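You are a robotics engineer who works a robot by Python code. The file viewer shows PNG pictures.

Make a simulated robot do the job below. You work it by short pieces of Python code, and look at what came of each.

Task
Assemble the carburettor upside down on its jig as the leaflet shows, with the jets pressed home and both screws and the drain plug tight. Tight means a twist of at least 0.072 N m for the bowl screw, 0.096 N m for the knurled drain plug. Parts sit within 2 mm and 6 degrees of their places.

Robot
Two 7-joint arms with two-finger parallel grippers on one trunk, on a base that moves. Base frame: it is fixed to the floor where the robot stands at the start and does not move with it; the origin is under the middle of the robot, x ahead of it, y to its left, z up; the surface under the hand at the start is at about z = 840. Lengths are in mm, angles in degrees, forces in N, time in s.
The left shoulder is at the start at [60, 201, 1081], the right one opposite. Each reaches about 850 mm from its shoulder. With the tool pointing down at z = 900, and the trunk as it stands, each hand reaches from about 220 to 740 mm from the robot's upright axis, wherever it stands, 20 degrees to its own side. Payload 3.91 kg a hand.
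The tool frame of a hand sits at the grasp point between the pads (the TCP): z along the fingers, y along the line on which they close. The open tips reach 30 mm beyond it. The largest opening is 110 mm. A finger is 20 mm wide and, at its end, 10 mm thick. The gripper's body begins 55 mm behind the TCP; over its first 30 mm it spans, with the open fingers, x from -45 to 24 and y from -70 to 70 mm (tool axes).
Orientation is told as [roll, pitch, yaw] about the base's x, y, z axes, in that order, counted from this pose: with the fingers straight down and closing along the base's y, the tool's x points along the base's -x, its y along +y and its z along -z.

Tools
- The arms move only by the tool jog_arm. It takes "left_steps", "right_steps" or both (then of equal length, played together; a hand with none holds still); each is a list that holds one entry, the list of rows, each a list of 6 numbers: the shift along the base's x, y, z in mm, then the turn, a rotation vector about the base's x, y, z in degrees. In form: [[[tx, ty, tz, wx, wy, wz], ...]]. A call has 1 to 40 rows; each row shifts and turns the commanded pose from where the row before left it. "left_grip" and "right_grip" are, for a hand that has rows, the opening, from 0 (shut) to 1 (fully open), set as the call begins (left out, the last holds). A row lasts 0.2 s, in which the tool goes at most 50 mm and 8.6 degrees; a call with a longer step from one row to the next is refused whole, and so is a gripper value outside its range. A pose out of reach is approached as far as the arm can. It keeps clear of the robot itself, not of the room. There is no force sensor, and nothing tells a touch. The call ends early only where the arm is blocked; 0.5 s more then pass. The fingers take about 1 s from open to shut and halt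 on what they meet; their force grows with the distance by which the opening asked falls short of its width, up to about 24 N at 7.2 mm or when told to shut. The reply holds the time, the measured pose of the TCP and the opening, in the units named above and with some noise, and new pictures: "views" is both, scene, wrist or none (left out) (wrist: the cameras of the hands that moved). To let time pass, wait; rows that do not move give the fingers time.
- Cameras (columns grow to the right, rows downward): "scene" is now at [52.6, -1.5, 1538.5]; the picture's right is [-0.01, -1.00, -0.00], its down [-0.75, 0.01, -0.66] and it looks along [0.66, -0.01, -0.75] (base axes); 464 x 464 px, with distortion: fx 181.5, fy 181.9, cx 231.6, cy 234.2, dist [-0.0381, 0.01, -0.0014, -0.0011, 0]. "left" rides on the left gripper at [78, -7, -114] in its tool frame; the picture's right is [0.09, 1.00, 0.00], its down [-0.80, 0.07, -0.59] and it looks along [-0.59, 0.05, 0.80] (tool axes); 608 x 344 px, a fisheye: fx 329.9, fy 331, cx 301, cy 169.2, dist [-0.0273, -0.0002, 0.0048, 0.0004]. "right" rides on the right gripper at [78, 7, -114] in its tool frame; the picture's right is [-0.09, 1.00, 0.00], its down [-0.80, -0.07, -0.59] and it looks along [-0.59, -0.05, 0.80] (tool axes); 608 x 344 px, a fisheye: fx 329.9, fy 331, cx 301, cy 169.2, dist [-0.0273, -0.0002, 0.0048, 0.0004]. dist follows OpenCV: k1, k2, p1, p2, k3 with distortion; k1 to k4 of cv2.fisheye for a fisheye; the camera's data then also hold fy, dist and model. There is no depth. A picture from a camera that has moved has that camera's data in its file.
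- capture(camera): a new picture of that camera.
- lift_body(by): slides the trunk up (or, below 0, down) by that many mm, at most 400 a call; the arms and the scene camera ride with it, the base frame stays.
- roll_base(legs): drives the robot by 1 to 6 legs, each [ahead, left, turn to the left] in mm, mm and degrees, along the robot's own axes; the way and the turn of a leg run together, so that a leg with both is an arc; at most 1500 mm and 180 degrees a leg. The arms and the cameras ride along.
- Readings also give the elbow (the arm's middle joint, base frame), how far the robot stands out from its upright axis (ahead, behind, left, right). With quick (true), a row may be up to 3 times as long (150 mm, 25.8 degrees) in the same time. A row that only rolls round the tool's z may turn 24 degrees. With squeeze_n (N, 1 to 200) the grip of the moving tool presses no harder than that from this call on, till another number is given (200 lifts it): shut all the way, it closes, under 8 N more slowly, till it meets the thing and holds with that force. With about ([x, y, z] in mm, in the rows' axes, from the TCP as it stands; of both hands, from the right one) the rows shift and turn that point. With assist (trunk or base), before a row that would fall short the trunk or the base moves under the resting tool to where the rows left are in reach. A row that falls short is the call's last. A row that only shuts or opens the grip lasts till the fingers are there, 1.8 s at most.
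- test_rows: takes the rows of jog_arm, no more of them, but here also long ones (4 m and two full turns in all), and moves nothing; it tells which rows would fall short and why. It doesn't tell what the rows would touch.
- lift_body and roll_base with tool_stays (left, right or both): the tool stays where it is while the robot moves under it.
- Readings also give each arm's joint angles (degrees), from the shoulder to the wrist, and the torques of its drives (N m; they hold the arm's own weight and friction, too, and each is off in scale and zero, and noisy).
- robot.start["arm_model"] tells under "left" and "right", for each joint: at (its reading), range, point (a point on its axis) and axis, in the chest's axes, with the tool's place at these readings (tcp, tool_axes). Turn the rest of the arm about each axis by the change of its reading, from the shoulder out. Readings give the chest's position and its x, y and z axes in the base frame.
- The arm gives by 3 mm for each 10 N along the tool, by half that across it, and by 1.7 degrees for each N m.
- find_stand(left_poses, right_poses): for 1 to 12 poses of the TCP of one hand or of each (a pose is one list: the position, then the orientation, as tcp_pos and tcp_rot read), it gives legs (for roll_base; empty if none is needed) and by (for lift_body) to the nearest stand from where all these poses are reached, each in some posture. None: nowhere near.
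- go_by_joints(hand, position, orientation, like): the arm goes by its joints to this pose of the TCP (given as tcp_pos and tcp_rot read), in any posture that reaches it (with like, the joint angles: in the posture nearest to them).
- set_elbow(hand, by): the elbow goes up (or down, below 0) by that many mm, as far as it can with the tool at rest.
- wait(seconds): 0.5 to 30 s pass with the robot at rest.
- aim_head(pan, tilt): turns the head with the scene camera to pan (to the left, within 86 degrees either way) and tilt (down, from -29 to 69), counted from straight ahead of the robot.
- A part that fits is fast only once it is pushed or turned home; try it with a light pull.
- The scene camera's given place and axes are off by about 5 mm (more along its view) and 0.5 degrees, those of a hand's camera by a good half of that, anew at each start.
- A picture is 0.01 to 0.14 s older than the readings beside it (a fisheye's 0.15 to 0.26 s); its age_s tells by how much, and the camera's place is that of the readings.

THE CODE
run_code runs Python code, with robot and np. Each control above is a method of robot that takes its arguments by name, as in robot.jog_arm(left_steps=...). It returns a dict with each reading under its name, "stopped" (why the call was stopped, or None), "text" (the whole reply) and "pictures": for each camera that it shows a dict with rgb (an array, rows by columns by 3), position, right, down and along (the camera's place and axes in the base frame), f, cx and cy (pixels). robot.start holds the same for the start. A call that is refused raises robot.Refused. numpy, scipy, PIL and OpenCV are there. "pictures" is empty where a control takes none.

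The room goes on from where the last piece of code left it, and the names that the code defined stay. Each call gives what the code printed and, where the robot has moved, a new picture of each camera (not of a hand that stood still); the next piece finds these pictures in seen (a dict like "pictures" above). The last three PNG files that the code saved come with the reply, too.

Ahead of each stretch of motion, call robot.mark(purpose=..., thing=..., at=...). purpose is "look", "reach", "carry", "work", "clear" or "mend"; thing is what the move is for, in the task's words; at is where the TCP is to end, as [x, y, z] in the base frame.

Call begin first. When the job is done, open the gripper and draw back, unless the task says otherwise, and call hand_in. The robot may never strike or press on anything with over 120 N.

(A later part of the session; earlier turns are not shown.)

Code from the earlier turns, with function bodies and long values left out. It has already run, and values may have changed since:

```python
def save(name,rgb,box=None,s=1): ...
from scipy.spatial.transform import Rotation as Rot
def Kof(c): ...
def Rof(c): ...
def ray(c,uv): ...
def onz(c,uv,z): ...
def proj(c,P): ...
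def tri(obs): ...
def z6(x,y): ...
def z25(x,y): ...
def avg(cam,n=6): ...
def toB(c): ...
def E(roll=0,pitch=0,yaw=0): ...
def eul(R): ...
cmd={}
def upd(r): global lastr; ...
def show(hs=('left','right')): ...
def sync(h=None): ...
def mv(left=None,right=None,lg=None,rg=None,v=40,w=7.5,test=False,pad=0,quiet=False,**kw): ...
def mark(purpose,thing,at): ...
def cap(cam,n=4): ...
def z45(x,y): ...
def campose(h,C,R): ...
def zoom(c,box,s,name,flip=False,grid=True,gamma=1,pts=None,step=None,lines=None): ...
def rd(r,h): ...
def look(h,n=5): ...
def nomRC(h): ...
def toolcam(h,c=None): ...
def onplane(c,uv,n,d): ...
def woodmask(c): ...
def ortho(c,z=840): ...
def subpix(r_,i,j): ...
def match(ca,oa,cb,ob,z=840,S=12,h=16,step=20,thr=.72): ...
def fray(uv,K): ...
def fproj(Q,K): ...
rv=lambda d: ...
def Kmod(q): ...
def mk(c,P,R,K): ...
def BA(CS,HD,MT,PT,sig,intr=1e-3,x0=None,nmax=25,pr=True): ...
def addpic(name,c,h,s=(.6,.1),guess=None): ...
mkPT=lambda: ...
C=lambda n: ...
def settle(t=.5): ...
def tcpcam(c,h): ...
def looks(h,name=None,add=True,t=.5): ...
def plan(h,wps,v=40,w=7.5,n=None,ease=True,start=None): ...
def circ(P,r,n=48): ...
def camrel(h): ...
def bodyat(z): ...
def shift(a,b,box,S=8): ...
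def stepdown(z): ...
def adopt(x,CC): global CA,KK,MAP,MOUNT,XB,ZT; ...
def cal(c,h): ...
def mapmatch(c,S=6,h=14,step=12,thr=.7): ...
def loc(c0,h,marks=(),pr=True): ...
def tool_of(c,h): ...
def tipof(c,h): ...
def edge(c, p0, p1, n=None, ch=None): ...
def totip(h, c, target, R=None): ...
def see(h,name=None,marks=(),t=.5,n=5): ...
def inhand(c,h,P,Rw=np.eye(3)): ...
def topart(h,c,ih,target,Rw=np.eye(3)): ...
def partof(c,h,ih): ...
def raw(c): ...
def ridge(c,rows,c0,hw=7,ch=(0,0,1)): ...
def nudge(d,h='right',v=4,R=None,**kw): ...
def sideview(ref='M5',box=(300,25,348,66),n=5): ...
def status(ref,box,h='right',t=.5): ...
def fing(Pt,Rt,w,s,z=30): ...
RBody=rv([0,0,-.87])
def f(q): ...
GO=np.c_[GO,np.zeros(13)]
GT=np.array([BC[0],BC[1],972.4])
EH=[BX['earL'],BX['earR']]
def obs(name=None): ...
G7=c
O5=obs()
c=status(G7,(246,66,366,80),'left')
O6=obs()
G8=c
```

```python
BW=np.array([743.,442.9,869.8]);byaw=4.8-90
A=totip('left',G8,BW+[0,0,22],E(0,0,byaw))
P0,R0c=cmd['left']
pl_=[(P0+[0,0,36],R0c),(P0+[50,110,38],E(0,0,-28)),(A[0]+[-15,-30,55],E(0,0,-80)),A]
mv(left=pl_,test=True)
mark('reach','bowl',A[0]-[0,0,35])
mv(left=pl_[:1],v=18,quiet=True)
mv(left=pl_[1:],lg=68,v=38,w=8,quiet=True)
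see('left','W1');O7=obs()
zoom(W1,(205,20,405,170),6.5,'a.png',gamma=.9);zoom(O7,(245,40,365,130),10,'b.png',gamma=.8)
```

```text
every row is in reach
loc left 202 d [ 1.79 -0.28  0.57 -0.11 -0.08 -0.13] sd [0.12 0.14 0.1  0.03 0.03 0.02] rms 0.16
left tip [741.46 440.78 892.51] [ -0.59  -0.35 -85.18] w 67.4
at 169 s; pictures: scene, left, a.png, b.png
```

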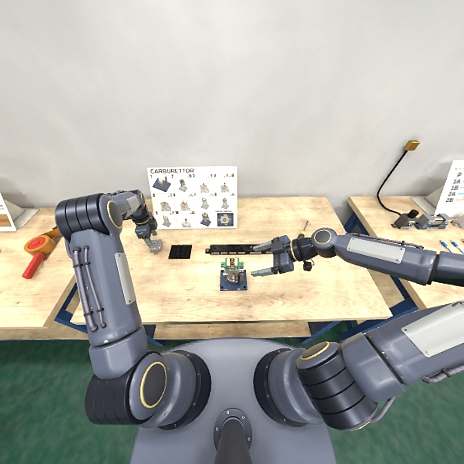

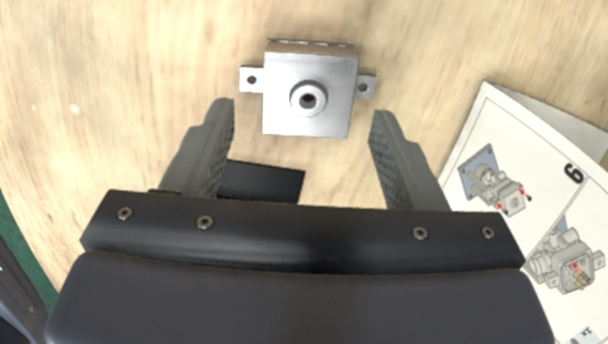

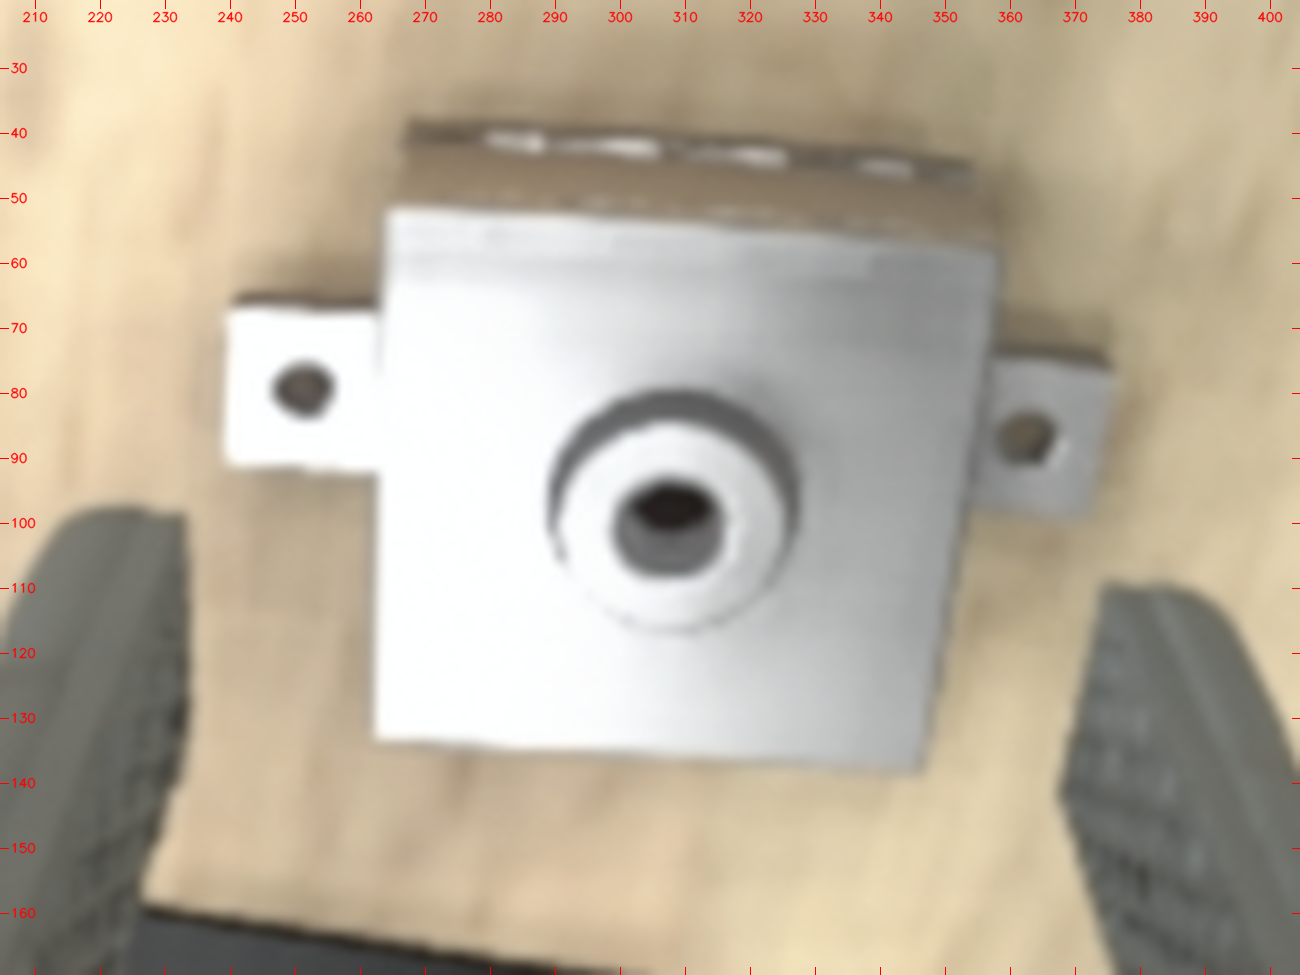

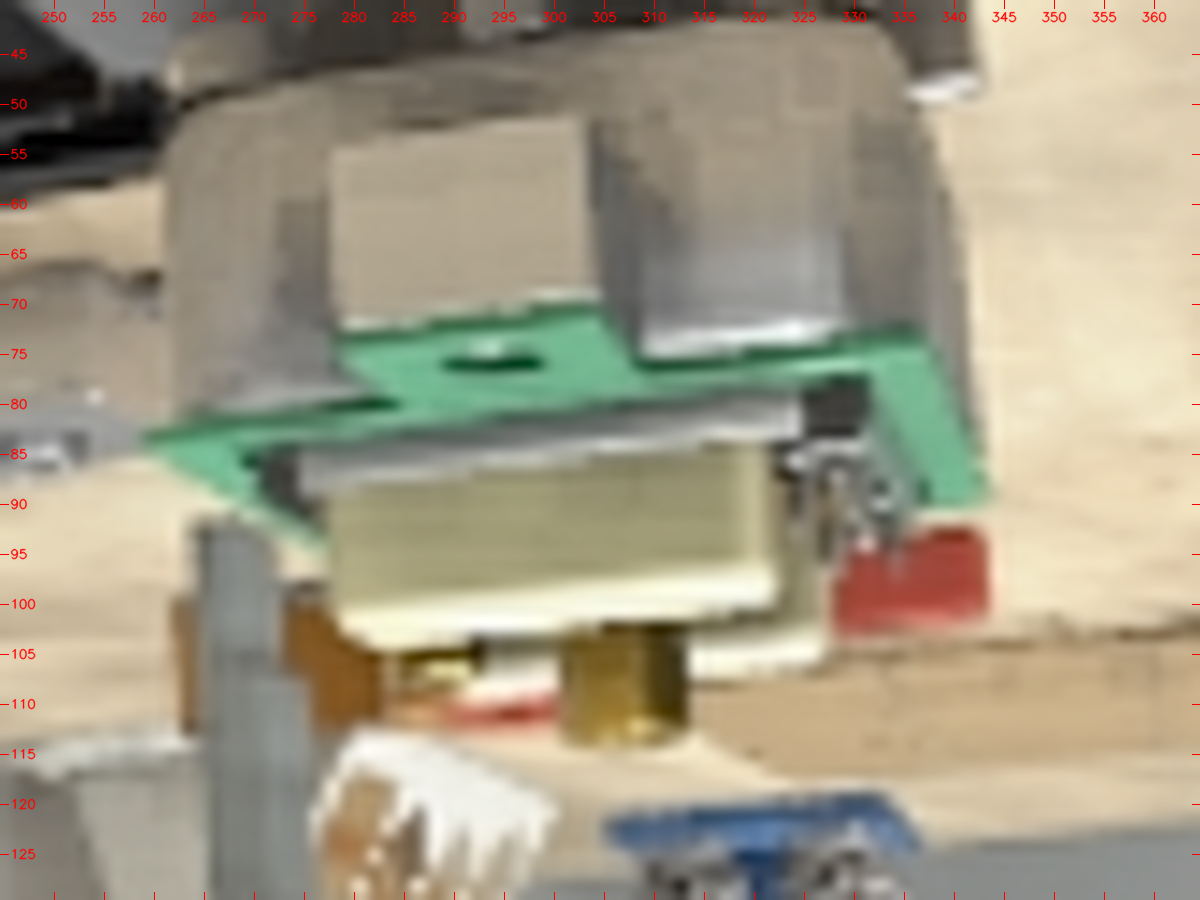

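```python
t1=C('T1');l5=C('L5')
q=tri([(t1,(573,172.3)),(l5,(300.8,157)),(W1,(307.5,100.8))]);print('plug',q)
q=tri([(t1,(569.3,141.2)),(l5,(300.8,123)),(W1,(251.4,79.3))]);print('ear',q);ze=q[0][2]
q=tri([(t1,(555,187.5)),(l5,(281.3,171.7)),(W1,(346.7,138.7))]);print('fr',q)
q=tri([(t1,(578.3,181)),(l5,(320.7,171.5)),(W1,(358.3,58.3))]);print('fl',q)
h2=onz(W1,[(251.4,79.3),(362.5,86.9)],ze);print(h2,np.linalg.norm(h2[1]-h2[0]),np.degrees(np.arctan2(*(h2[1]-h2[0])[[1,0]])),h2.mean(0))
cs=onz(W1,[(263.7,51.5),(358.3,58.3),(346.7,138.7),(262,133.3)],869.9);print(cs,cs.mean(0),np.linalg.norm(cs-np.roll(cs,1,0),axis=1))
print(onz(W1,[(267,38),(354.5,44)],841.7))
```

```text
plug (array([743.19, 443.04, 873.3 ]), [[-0.2, -0.0], [0.1, 0.3], [-0.7, -0.2]])
ear (array([709.44, 440.25, 847.7 ]), [[-0.1, 0.1], [0.0, 0.0], [-0.2, -0.1]])
fr (array([770.64, 420.73, 869.39]), [[-0.4, 0.3], [0.5, 0.2], [-1.2, -0.0]])
fl (array([765.58, 470.82, 869.57]), [[-0.1, 0.3], [0.2, -0.2], [-0.5, 0.0]])
[[709.57 440.19 847.7 ]
 [777.83 446.94 847.7 ]] 68.59682272423356 5.646332655119593 [743.7  443.57 847.7 ]
[[716.47 466.04 869.9 ]
 [765.74 470.99 869.9 ]
 [771.24 421.15 869.9 ]
 [721.23 416.3  869.9 ]] [743.67 443.62 869.9 ] [49.97 49.52 50.14 50.24]
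[[715.34 466.08 841.7 ]
 [767.66 471.57 841.7 ]]
at 169 s; pictures: none, as the robot has not moved
```

```python
BW=np.array([743.7,443.6,869.7]);byaw=5.65-90
T_=BW+[0,0,-13]
mv(left=[totip('left',W1,T_,E(0,0,byaw))],v=12,quiet=True)
see('left','W2');e=T_-tipof(W2,'left');print(e)
nudge(e*.8,h='left',lg=0,pad=3)
see('left','W3')
BO=np.array([[-25,-25,0],[-25,25,0],[25,25,0],[25,-25,0],[-25,-25,0.]]);Rbw=rv([0,0,byaw])
zoom(W3,(205,50,405,200),6.5,'a.png',gamma=.9,lines=[proj(W3,BW+BO@Rbw.T),proj(W3,circ(BW+[0,0,4],4.3))])
```

```text
loc left 125 d [ 2.4  -0.63  1.37 -0.05 -0.08 -0.06] sd [0.16 0.17 0.1  0.05 0.04 0.02] rms 0.12
left tip [744.75 441.8  856.79] [  0.37   0.01 -84.15] w 67.4
[-1.05  1.8  -0.09]
loc left 136 d [ 1.77 -1.17  0.73 -0.06 -0.08 -0.05] sd [0.15 0.16 0.1  0.05 0.04 0.02] rms 0.13
left tip [744.64 443.95 857.33] [  0.28   0.02 -84.18] w 50.7
at 172 s; pictures: scene, left, a.png
```

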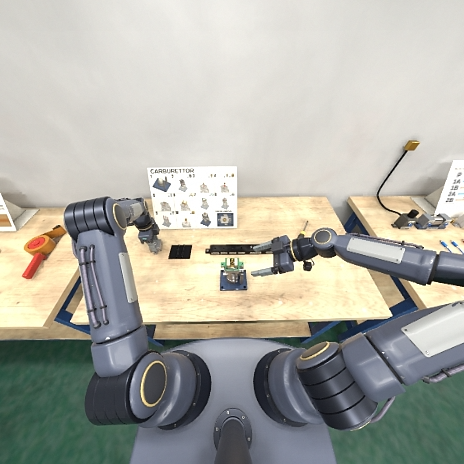

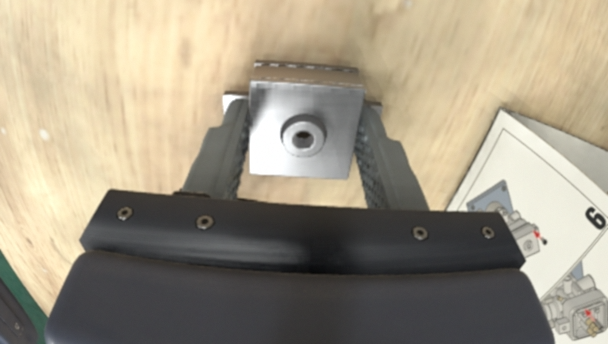

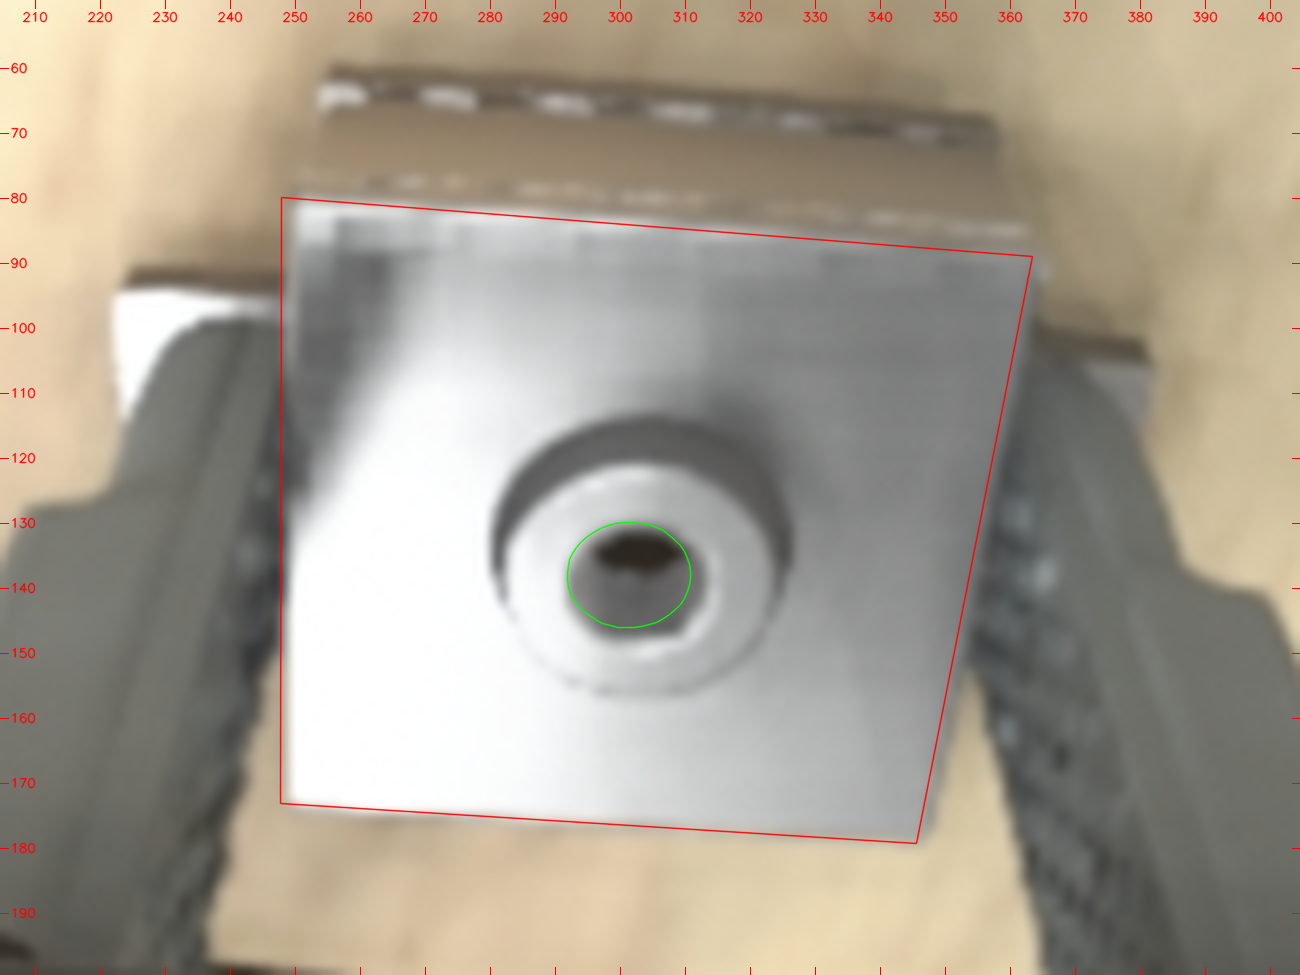

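```python
Rbw=rv([0,0,-84.25]);IH=inhand(W3,'left',BW+Rbw@[.15,.7,0],Rbw);print(IH[0])
BT=np.array([561.1,87.65,1000.])
A=topart('left',W3,IH,BT+[0,0,26],RBody);A=(A[0]+[0,-1,0],A[1])
P0,R0c=cmd['left']
mark('carry','bowl',A[0]-[0,0,26])
mv(left=[(P0+[0,0,30],R0c),(P0+[-40,-70,110],E(0,0,-66)),(A[0]+[55,110,6],E(0,0,-20)),(A[0]+[10,20,6],A[1]),A],v=28,w=6,quiet=True)
see('left','W4');O8=obs()
Pp,Rp=partof(W4,'left',IH);print(Pp,BT,np.degrees(Rot.from_matrix(Rp).as_rotvec()))
zoom(W4,(205,20,405,190),6,'a.png',gamma=.9,lines=[proj(W4,Pp+BO@Rp.T),proj(W4,Pp+GO@Rp.T-[0,0,28]),proj(W4,circ(EH[0],2.5)),proj(W4,circ(EH[1],2.5))])
zoom(O8,(245,50,365,170),9,'b.png',gamma=.8,lines=[proj(O8,Pp+GO@Rp.T-[0,0,28]),proj(O8,GT+GO@RBody.T-[0,0,.5])])
```

```text
[-0.4  -0.21 17.63]
loc left 742 d [ 0.57  2.46  0.87  0.06  0.13 -0.04] sd [0.08 0.05 0.03 0.   0.01 0.  ] rms 0.14
left tip [ 561.63   89.83 1013.12] [ 0.56  0.31 -0.77] w 50.7
[ 562.09   89.49 1025.48] [ 561.1    87.65 1000.  ] [ 0.27  0.28 -0.85]
at 178 s; pictures: scene, left, a.png, b.png
```

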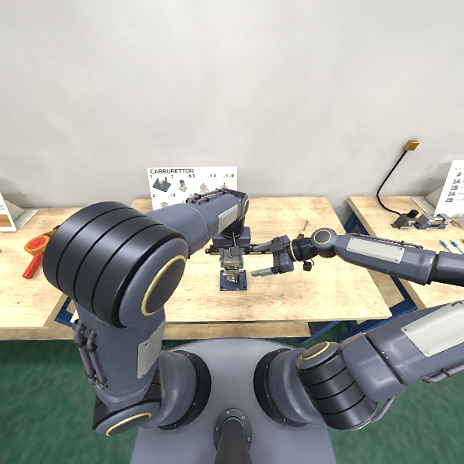

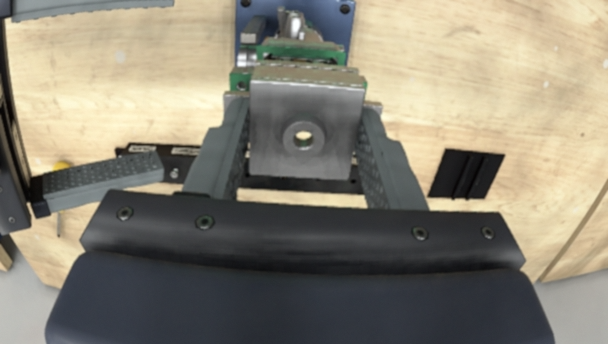

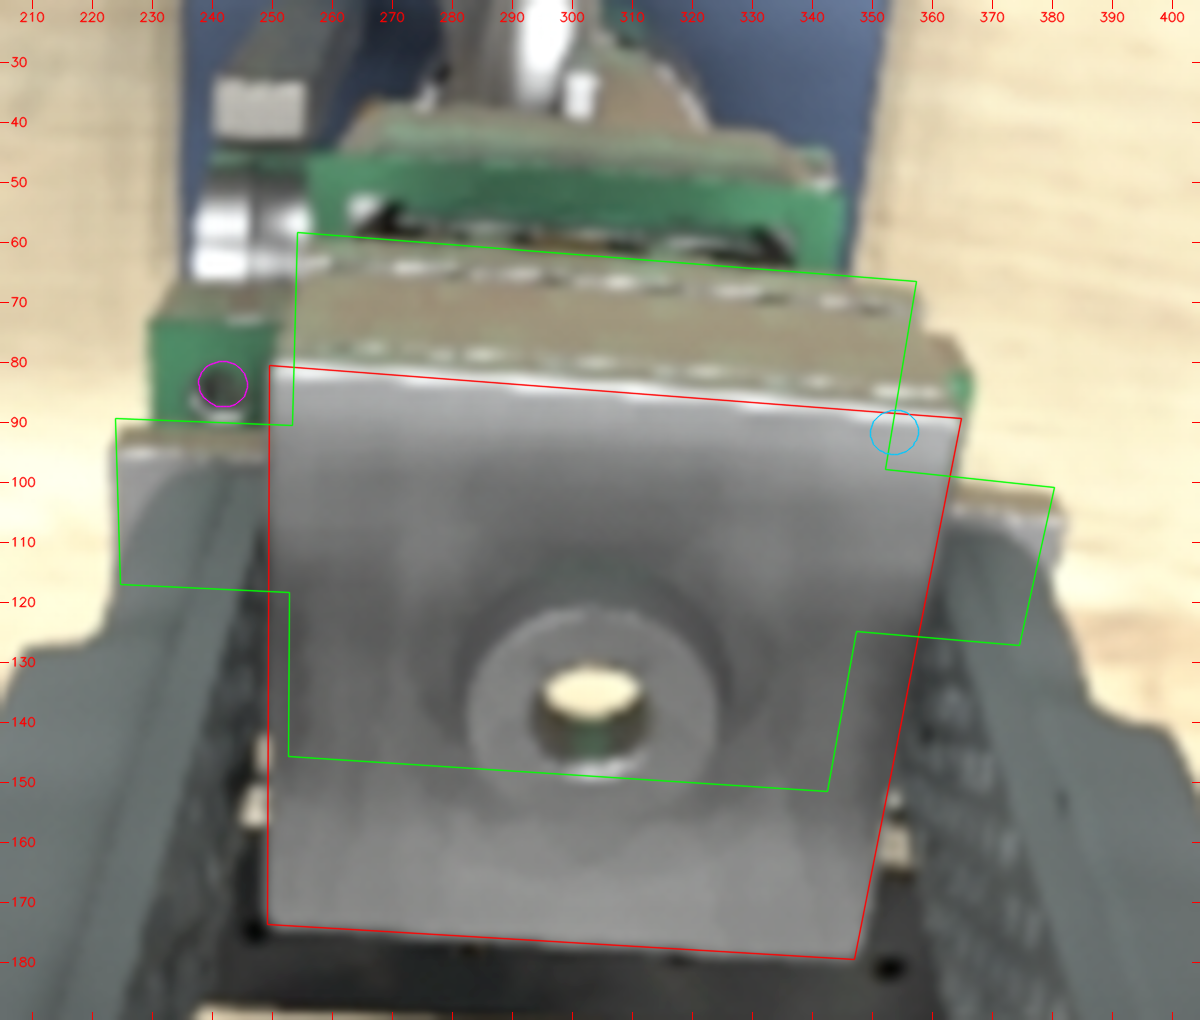

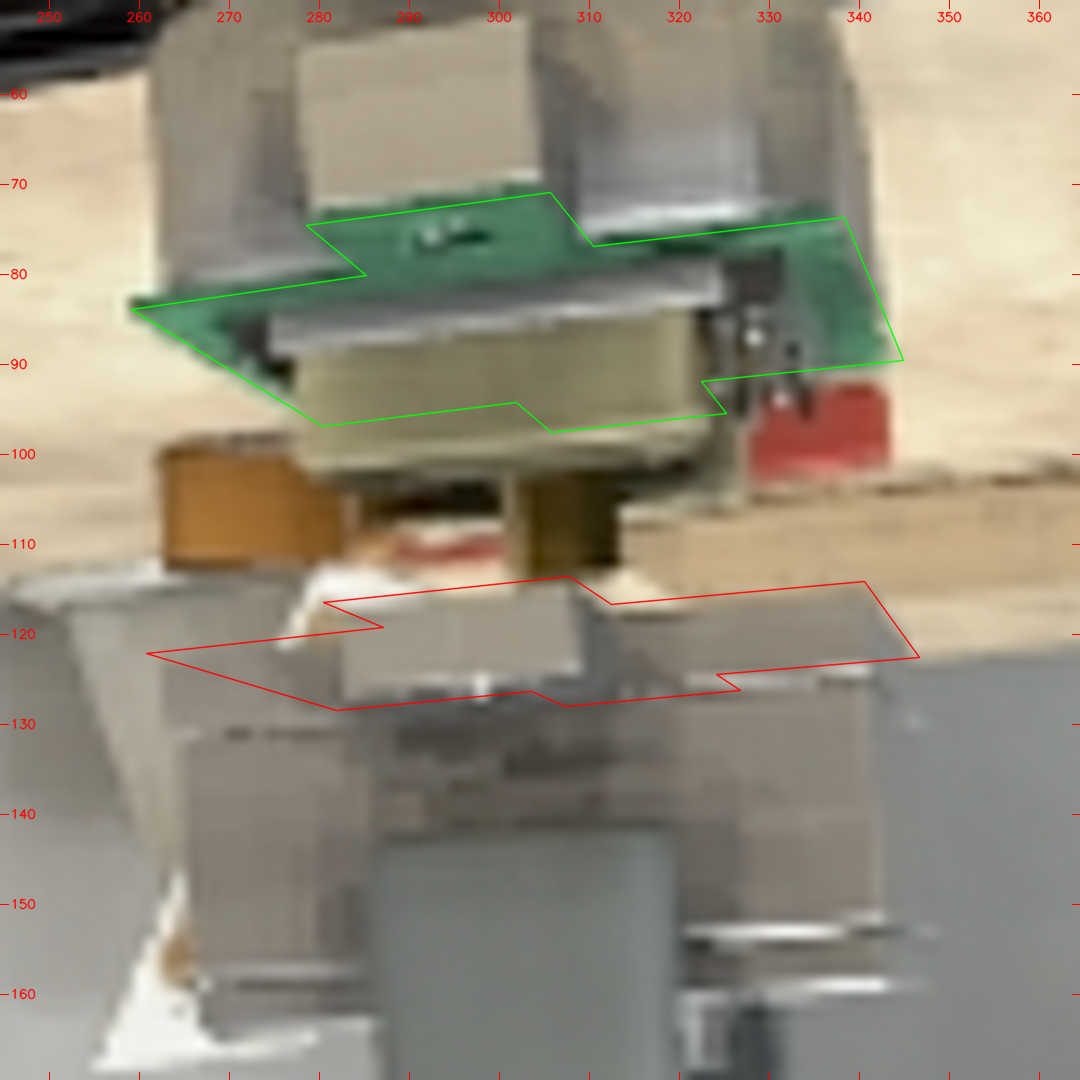

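```python
BT2=BT+[.35,0,0]
mv(left=[topart('left',W4,IH,BT2+[0,0,20],RBody),topart('left',W4,IH,BT2+[0,0,8.5],RBody)],v=5,quiet=True)
see('left','W5');O9=obs()
Pp,Rp=partof(W5,'left',IH);print(Pp,BT,np.degrees(Rot.from_matrix(Rp).as_rotvec()))
zoom(W5,(205,35,405,140),6.5,'a.png',gamma=.9,lines=[proj(W5,Pp+GO@Rp.T-[0,0,28]),proj(W5,GT+GO@RBody.T-[0,0,.5])])
zoom(O9,(250,45,355,125),12,'b.png',gamma=.8,lines=[proj(O9,Pp+GO[1:5]@Rp.T-[0,0,28]),proj(O9,GT+GO[1:5]@RBody.T-[0,0,.5])])
```

```text
loc left 723 d [ 0.32  2.11 -1.05  0.05 -0.03  0.01] sd [0.07 0.05 0.03 0.   0.01 0.  ] rms 0.15
left tip [559.83  87.86 995.59] [ 0.19 -0.08 -0.75] w 50.7
[ 560.21   87.6  1007.96] [ 561.1    87.65 1000.  ] [-0.1  -0.1  -0.83]
at 179 s; pictures: scene, left, a.png, b.png
```

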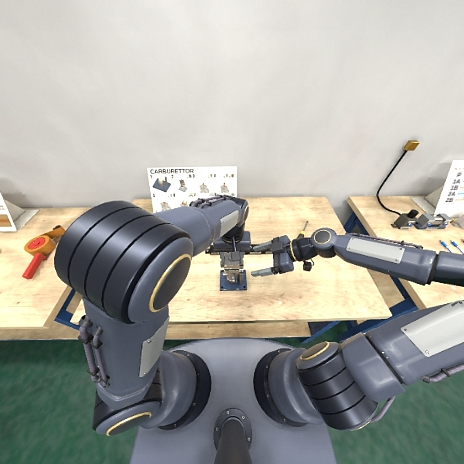

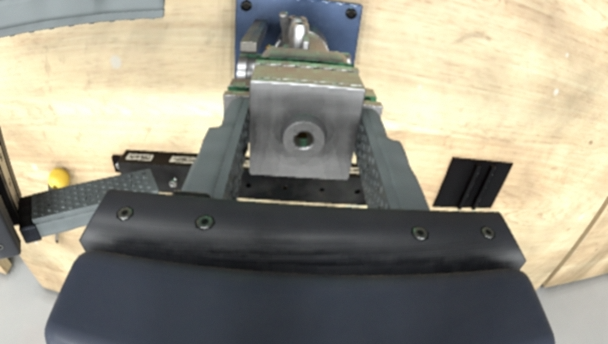

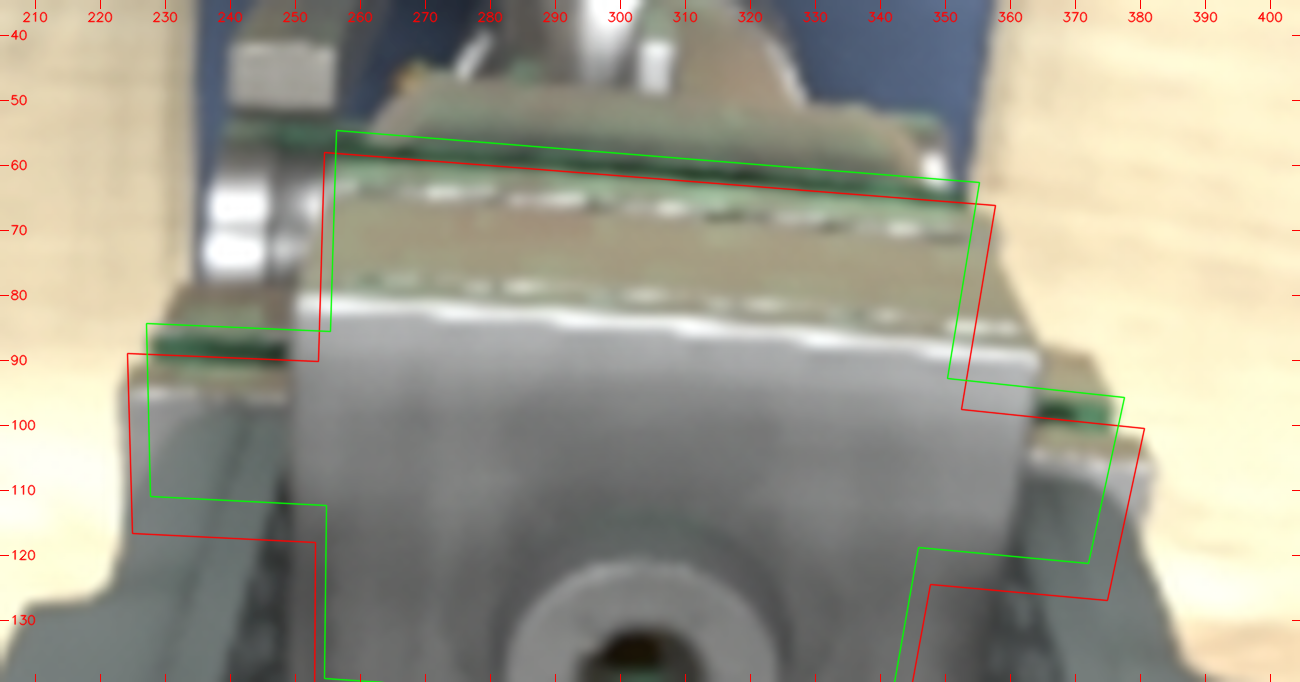

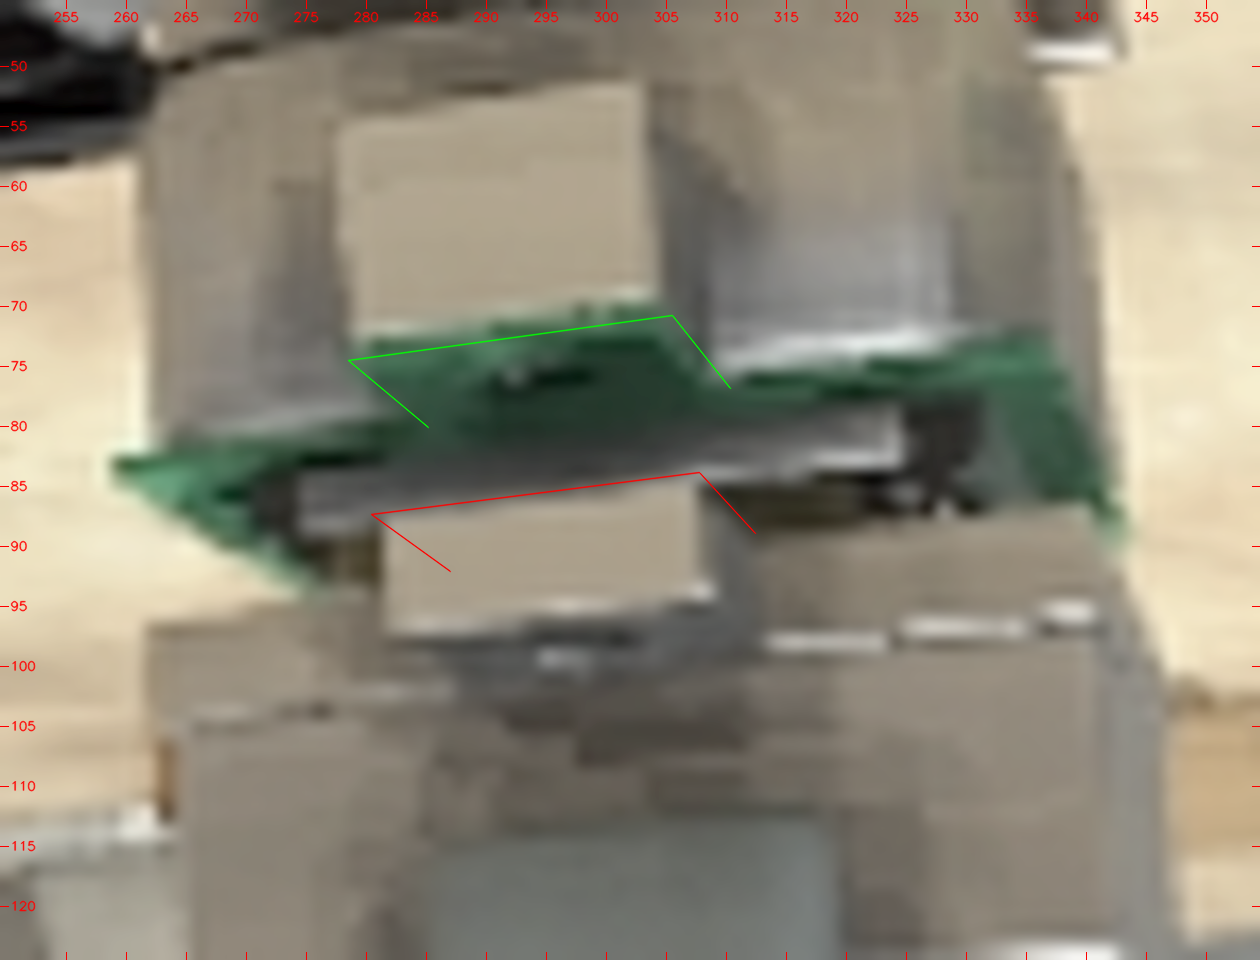

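```python
wb=(262,100,345,170)
nudge([1.1,0.05,-3.4],h='left',v=2);c=status(W5,wb,'left');O10=obs()
Pp,Rp=partof(c,'left',IH);print(Pp)
zoom(O10,(250,45,355,125),12,'b.png',gamma=.8,lines=[proj(O10,Pp+GO[1:5]@Rp.T-[0,0,28]),proj(O10,GT+GO[1:5]@RBody.T-[0,0,.5])])
```

```text
tip [560.99  87.82 992.48] [ 0.18 -0.08 -0.76] cmd-true [ 1.38 -1.84 -2.52] slip [0.05 0.06 1.  ] w 50.7 tau [-2.57, -8.3, -2.0, -5.85, 0.0, 0.05, -0.02]
[ 561.38   87.56 1004.84]
at 180 s; pictures: scene, left, b.png
```

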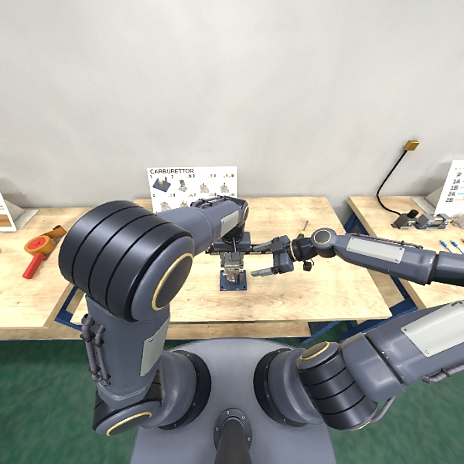

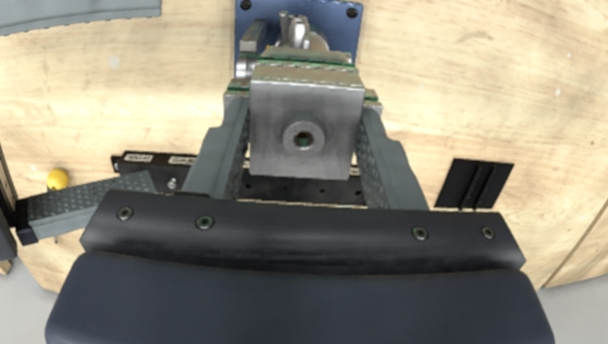

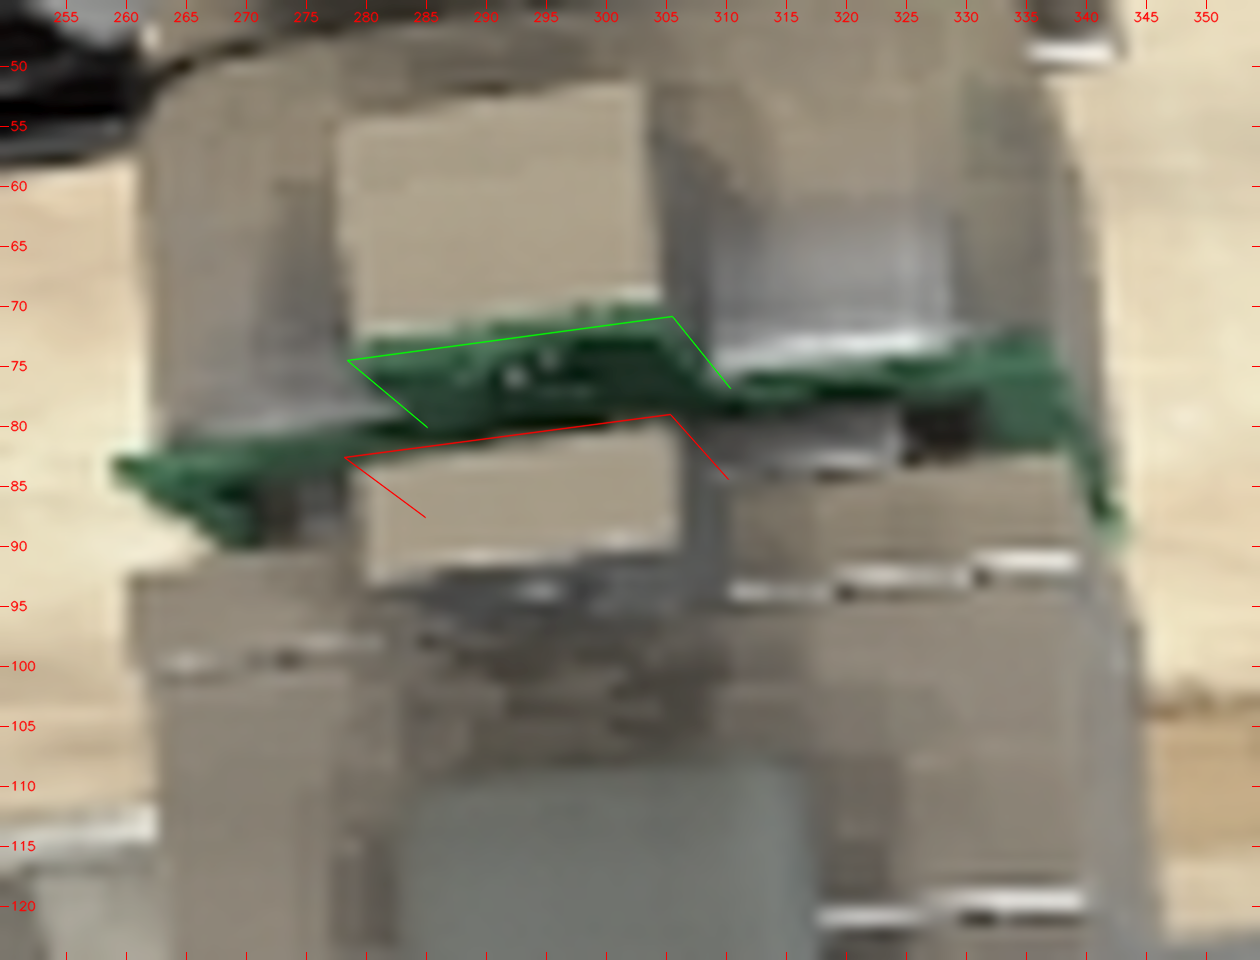

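```python
nudge([0,0,-6.8],h='left',v=2);c=status(W5,wb,'left');O11=obs()
Pp,Rp=partof(c,'left',IH);print(Pp)
zoom(O11,(250,45,355,125),12,'b.png',gamma=.8);zoom(c,(205,35,405,140),6.5,'a.png',gamma=.9)
```

```text
tip [560.94  87.61 987.55] [ 0.32  0.06 -0.76] cmd-true [ 1.36 -1.55 -4.39] slip [0.07 0.08 1.  ] w 50.7 tau [-2.1, -6.56, -1.44, -4.18, 0.07, -0.07, 0.0]
[561.35  87.32 999.91]
at 182 s; pictures: scene, left, b.png, a.png
```

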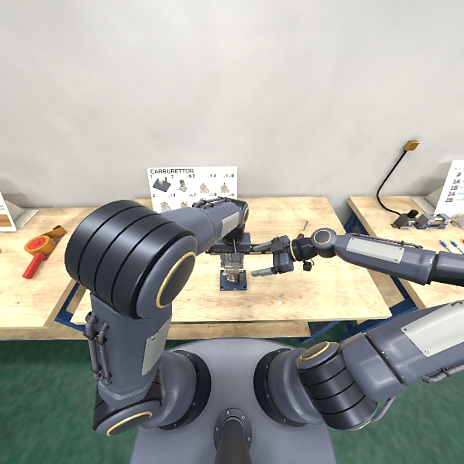

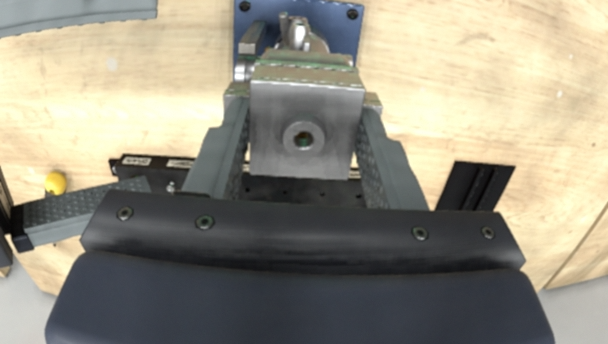

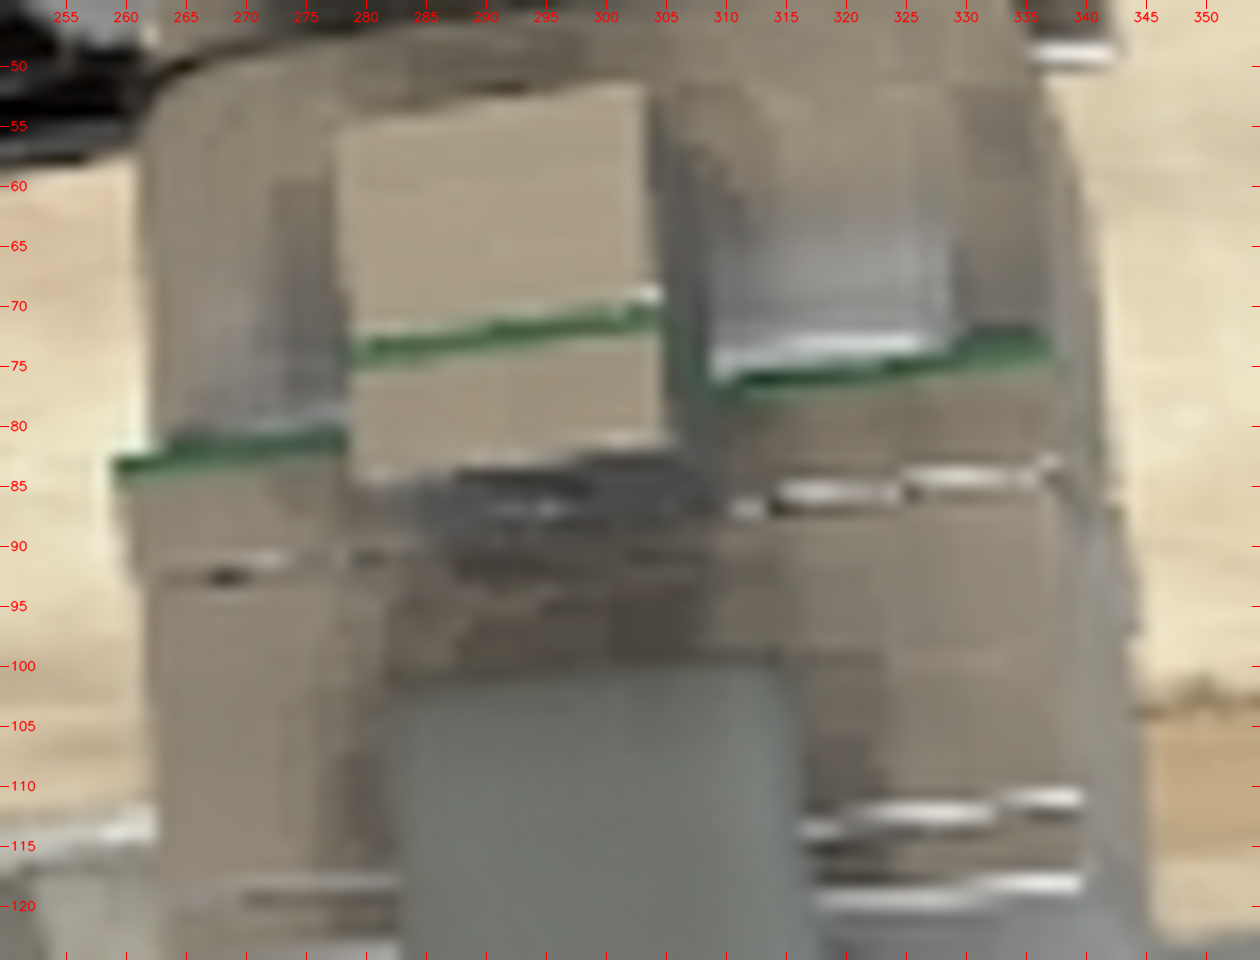

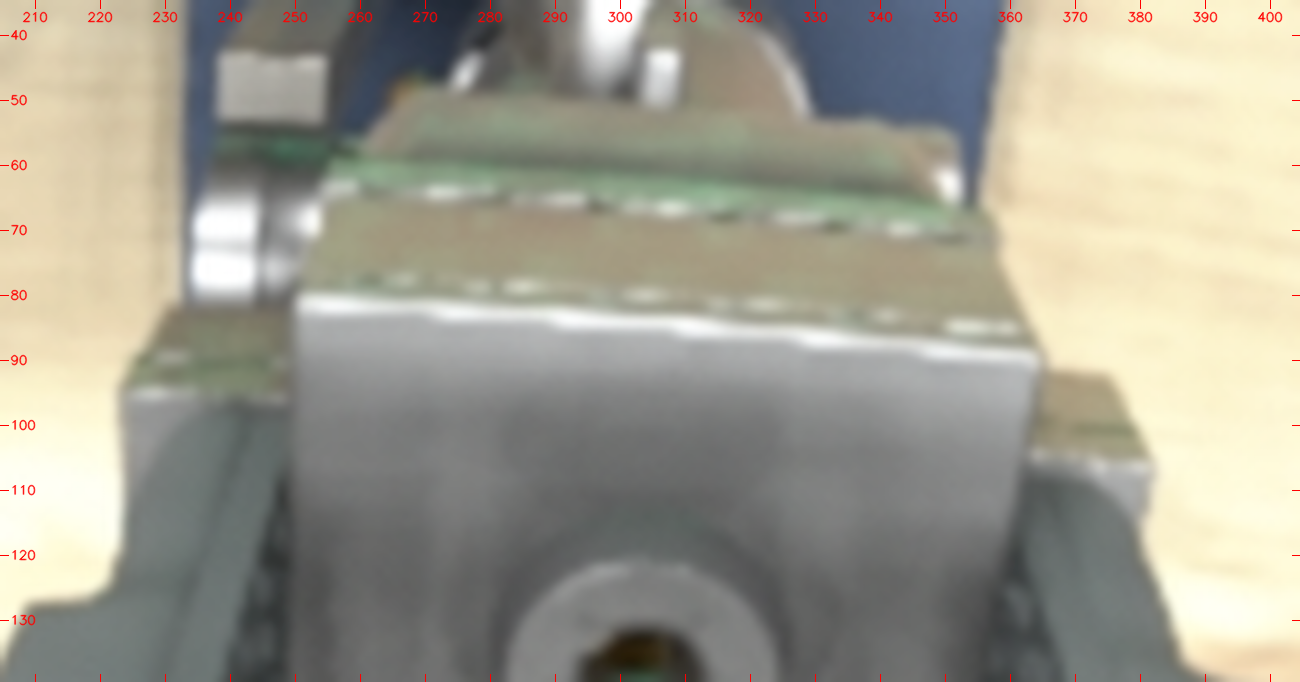

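```python
mark('clear','bowl',cmd['left'][0]+[0,0,40])
nudge([0,0,1.8],h='left',lg=60,pad=2)
nudge([0,0,38],h='left',v=16)
see('left','W6');O12=obs()
zoom(W6,(215,30,395,160),7,'a.png',gamma=.9,lines=[proj(W6,circ(EH[0]+[0,0,7.2],2.5)),proj(W6,circ(EH[1]+[0,0,7.2],2.5))])
a=zoom(V2,(135,110,240,165),12,'b.png',gamma=.7);zoom(P2,(70,110,170,160),12,'c.png',gamma=.7)
```

```text
loc left 727 d [ 0.47  2.37 -0.07  0.    0.01 -0.05] sd [0.08 0.05 0.03 0.   0.01 0.  ] rms 0.15
left tip [ 561.12   88.52 1025.11] [ 0.38  0.12 -0.77] w 59.7
at 184 s; pictures: scene, left, a.png, b.png, c.png
```

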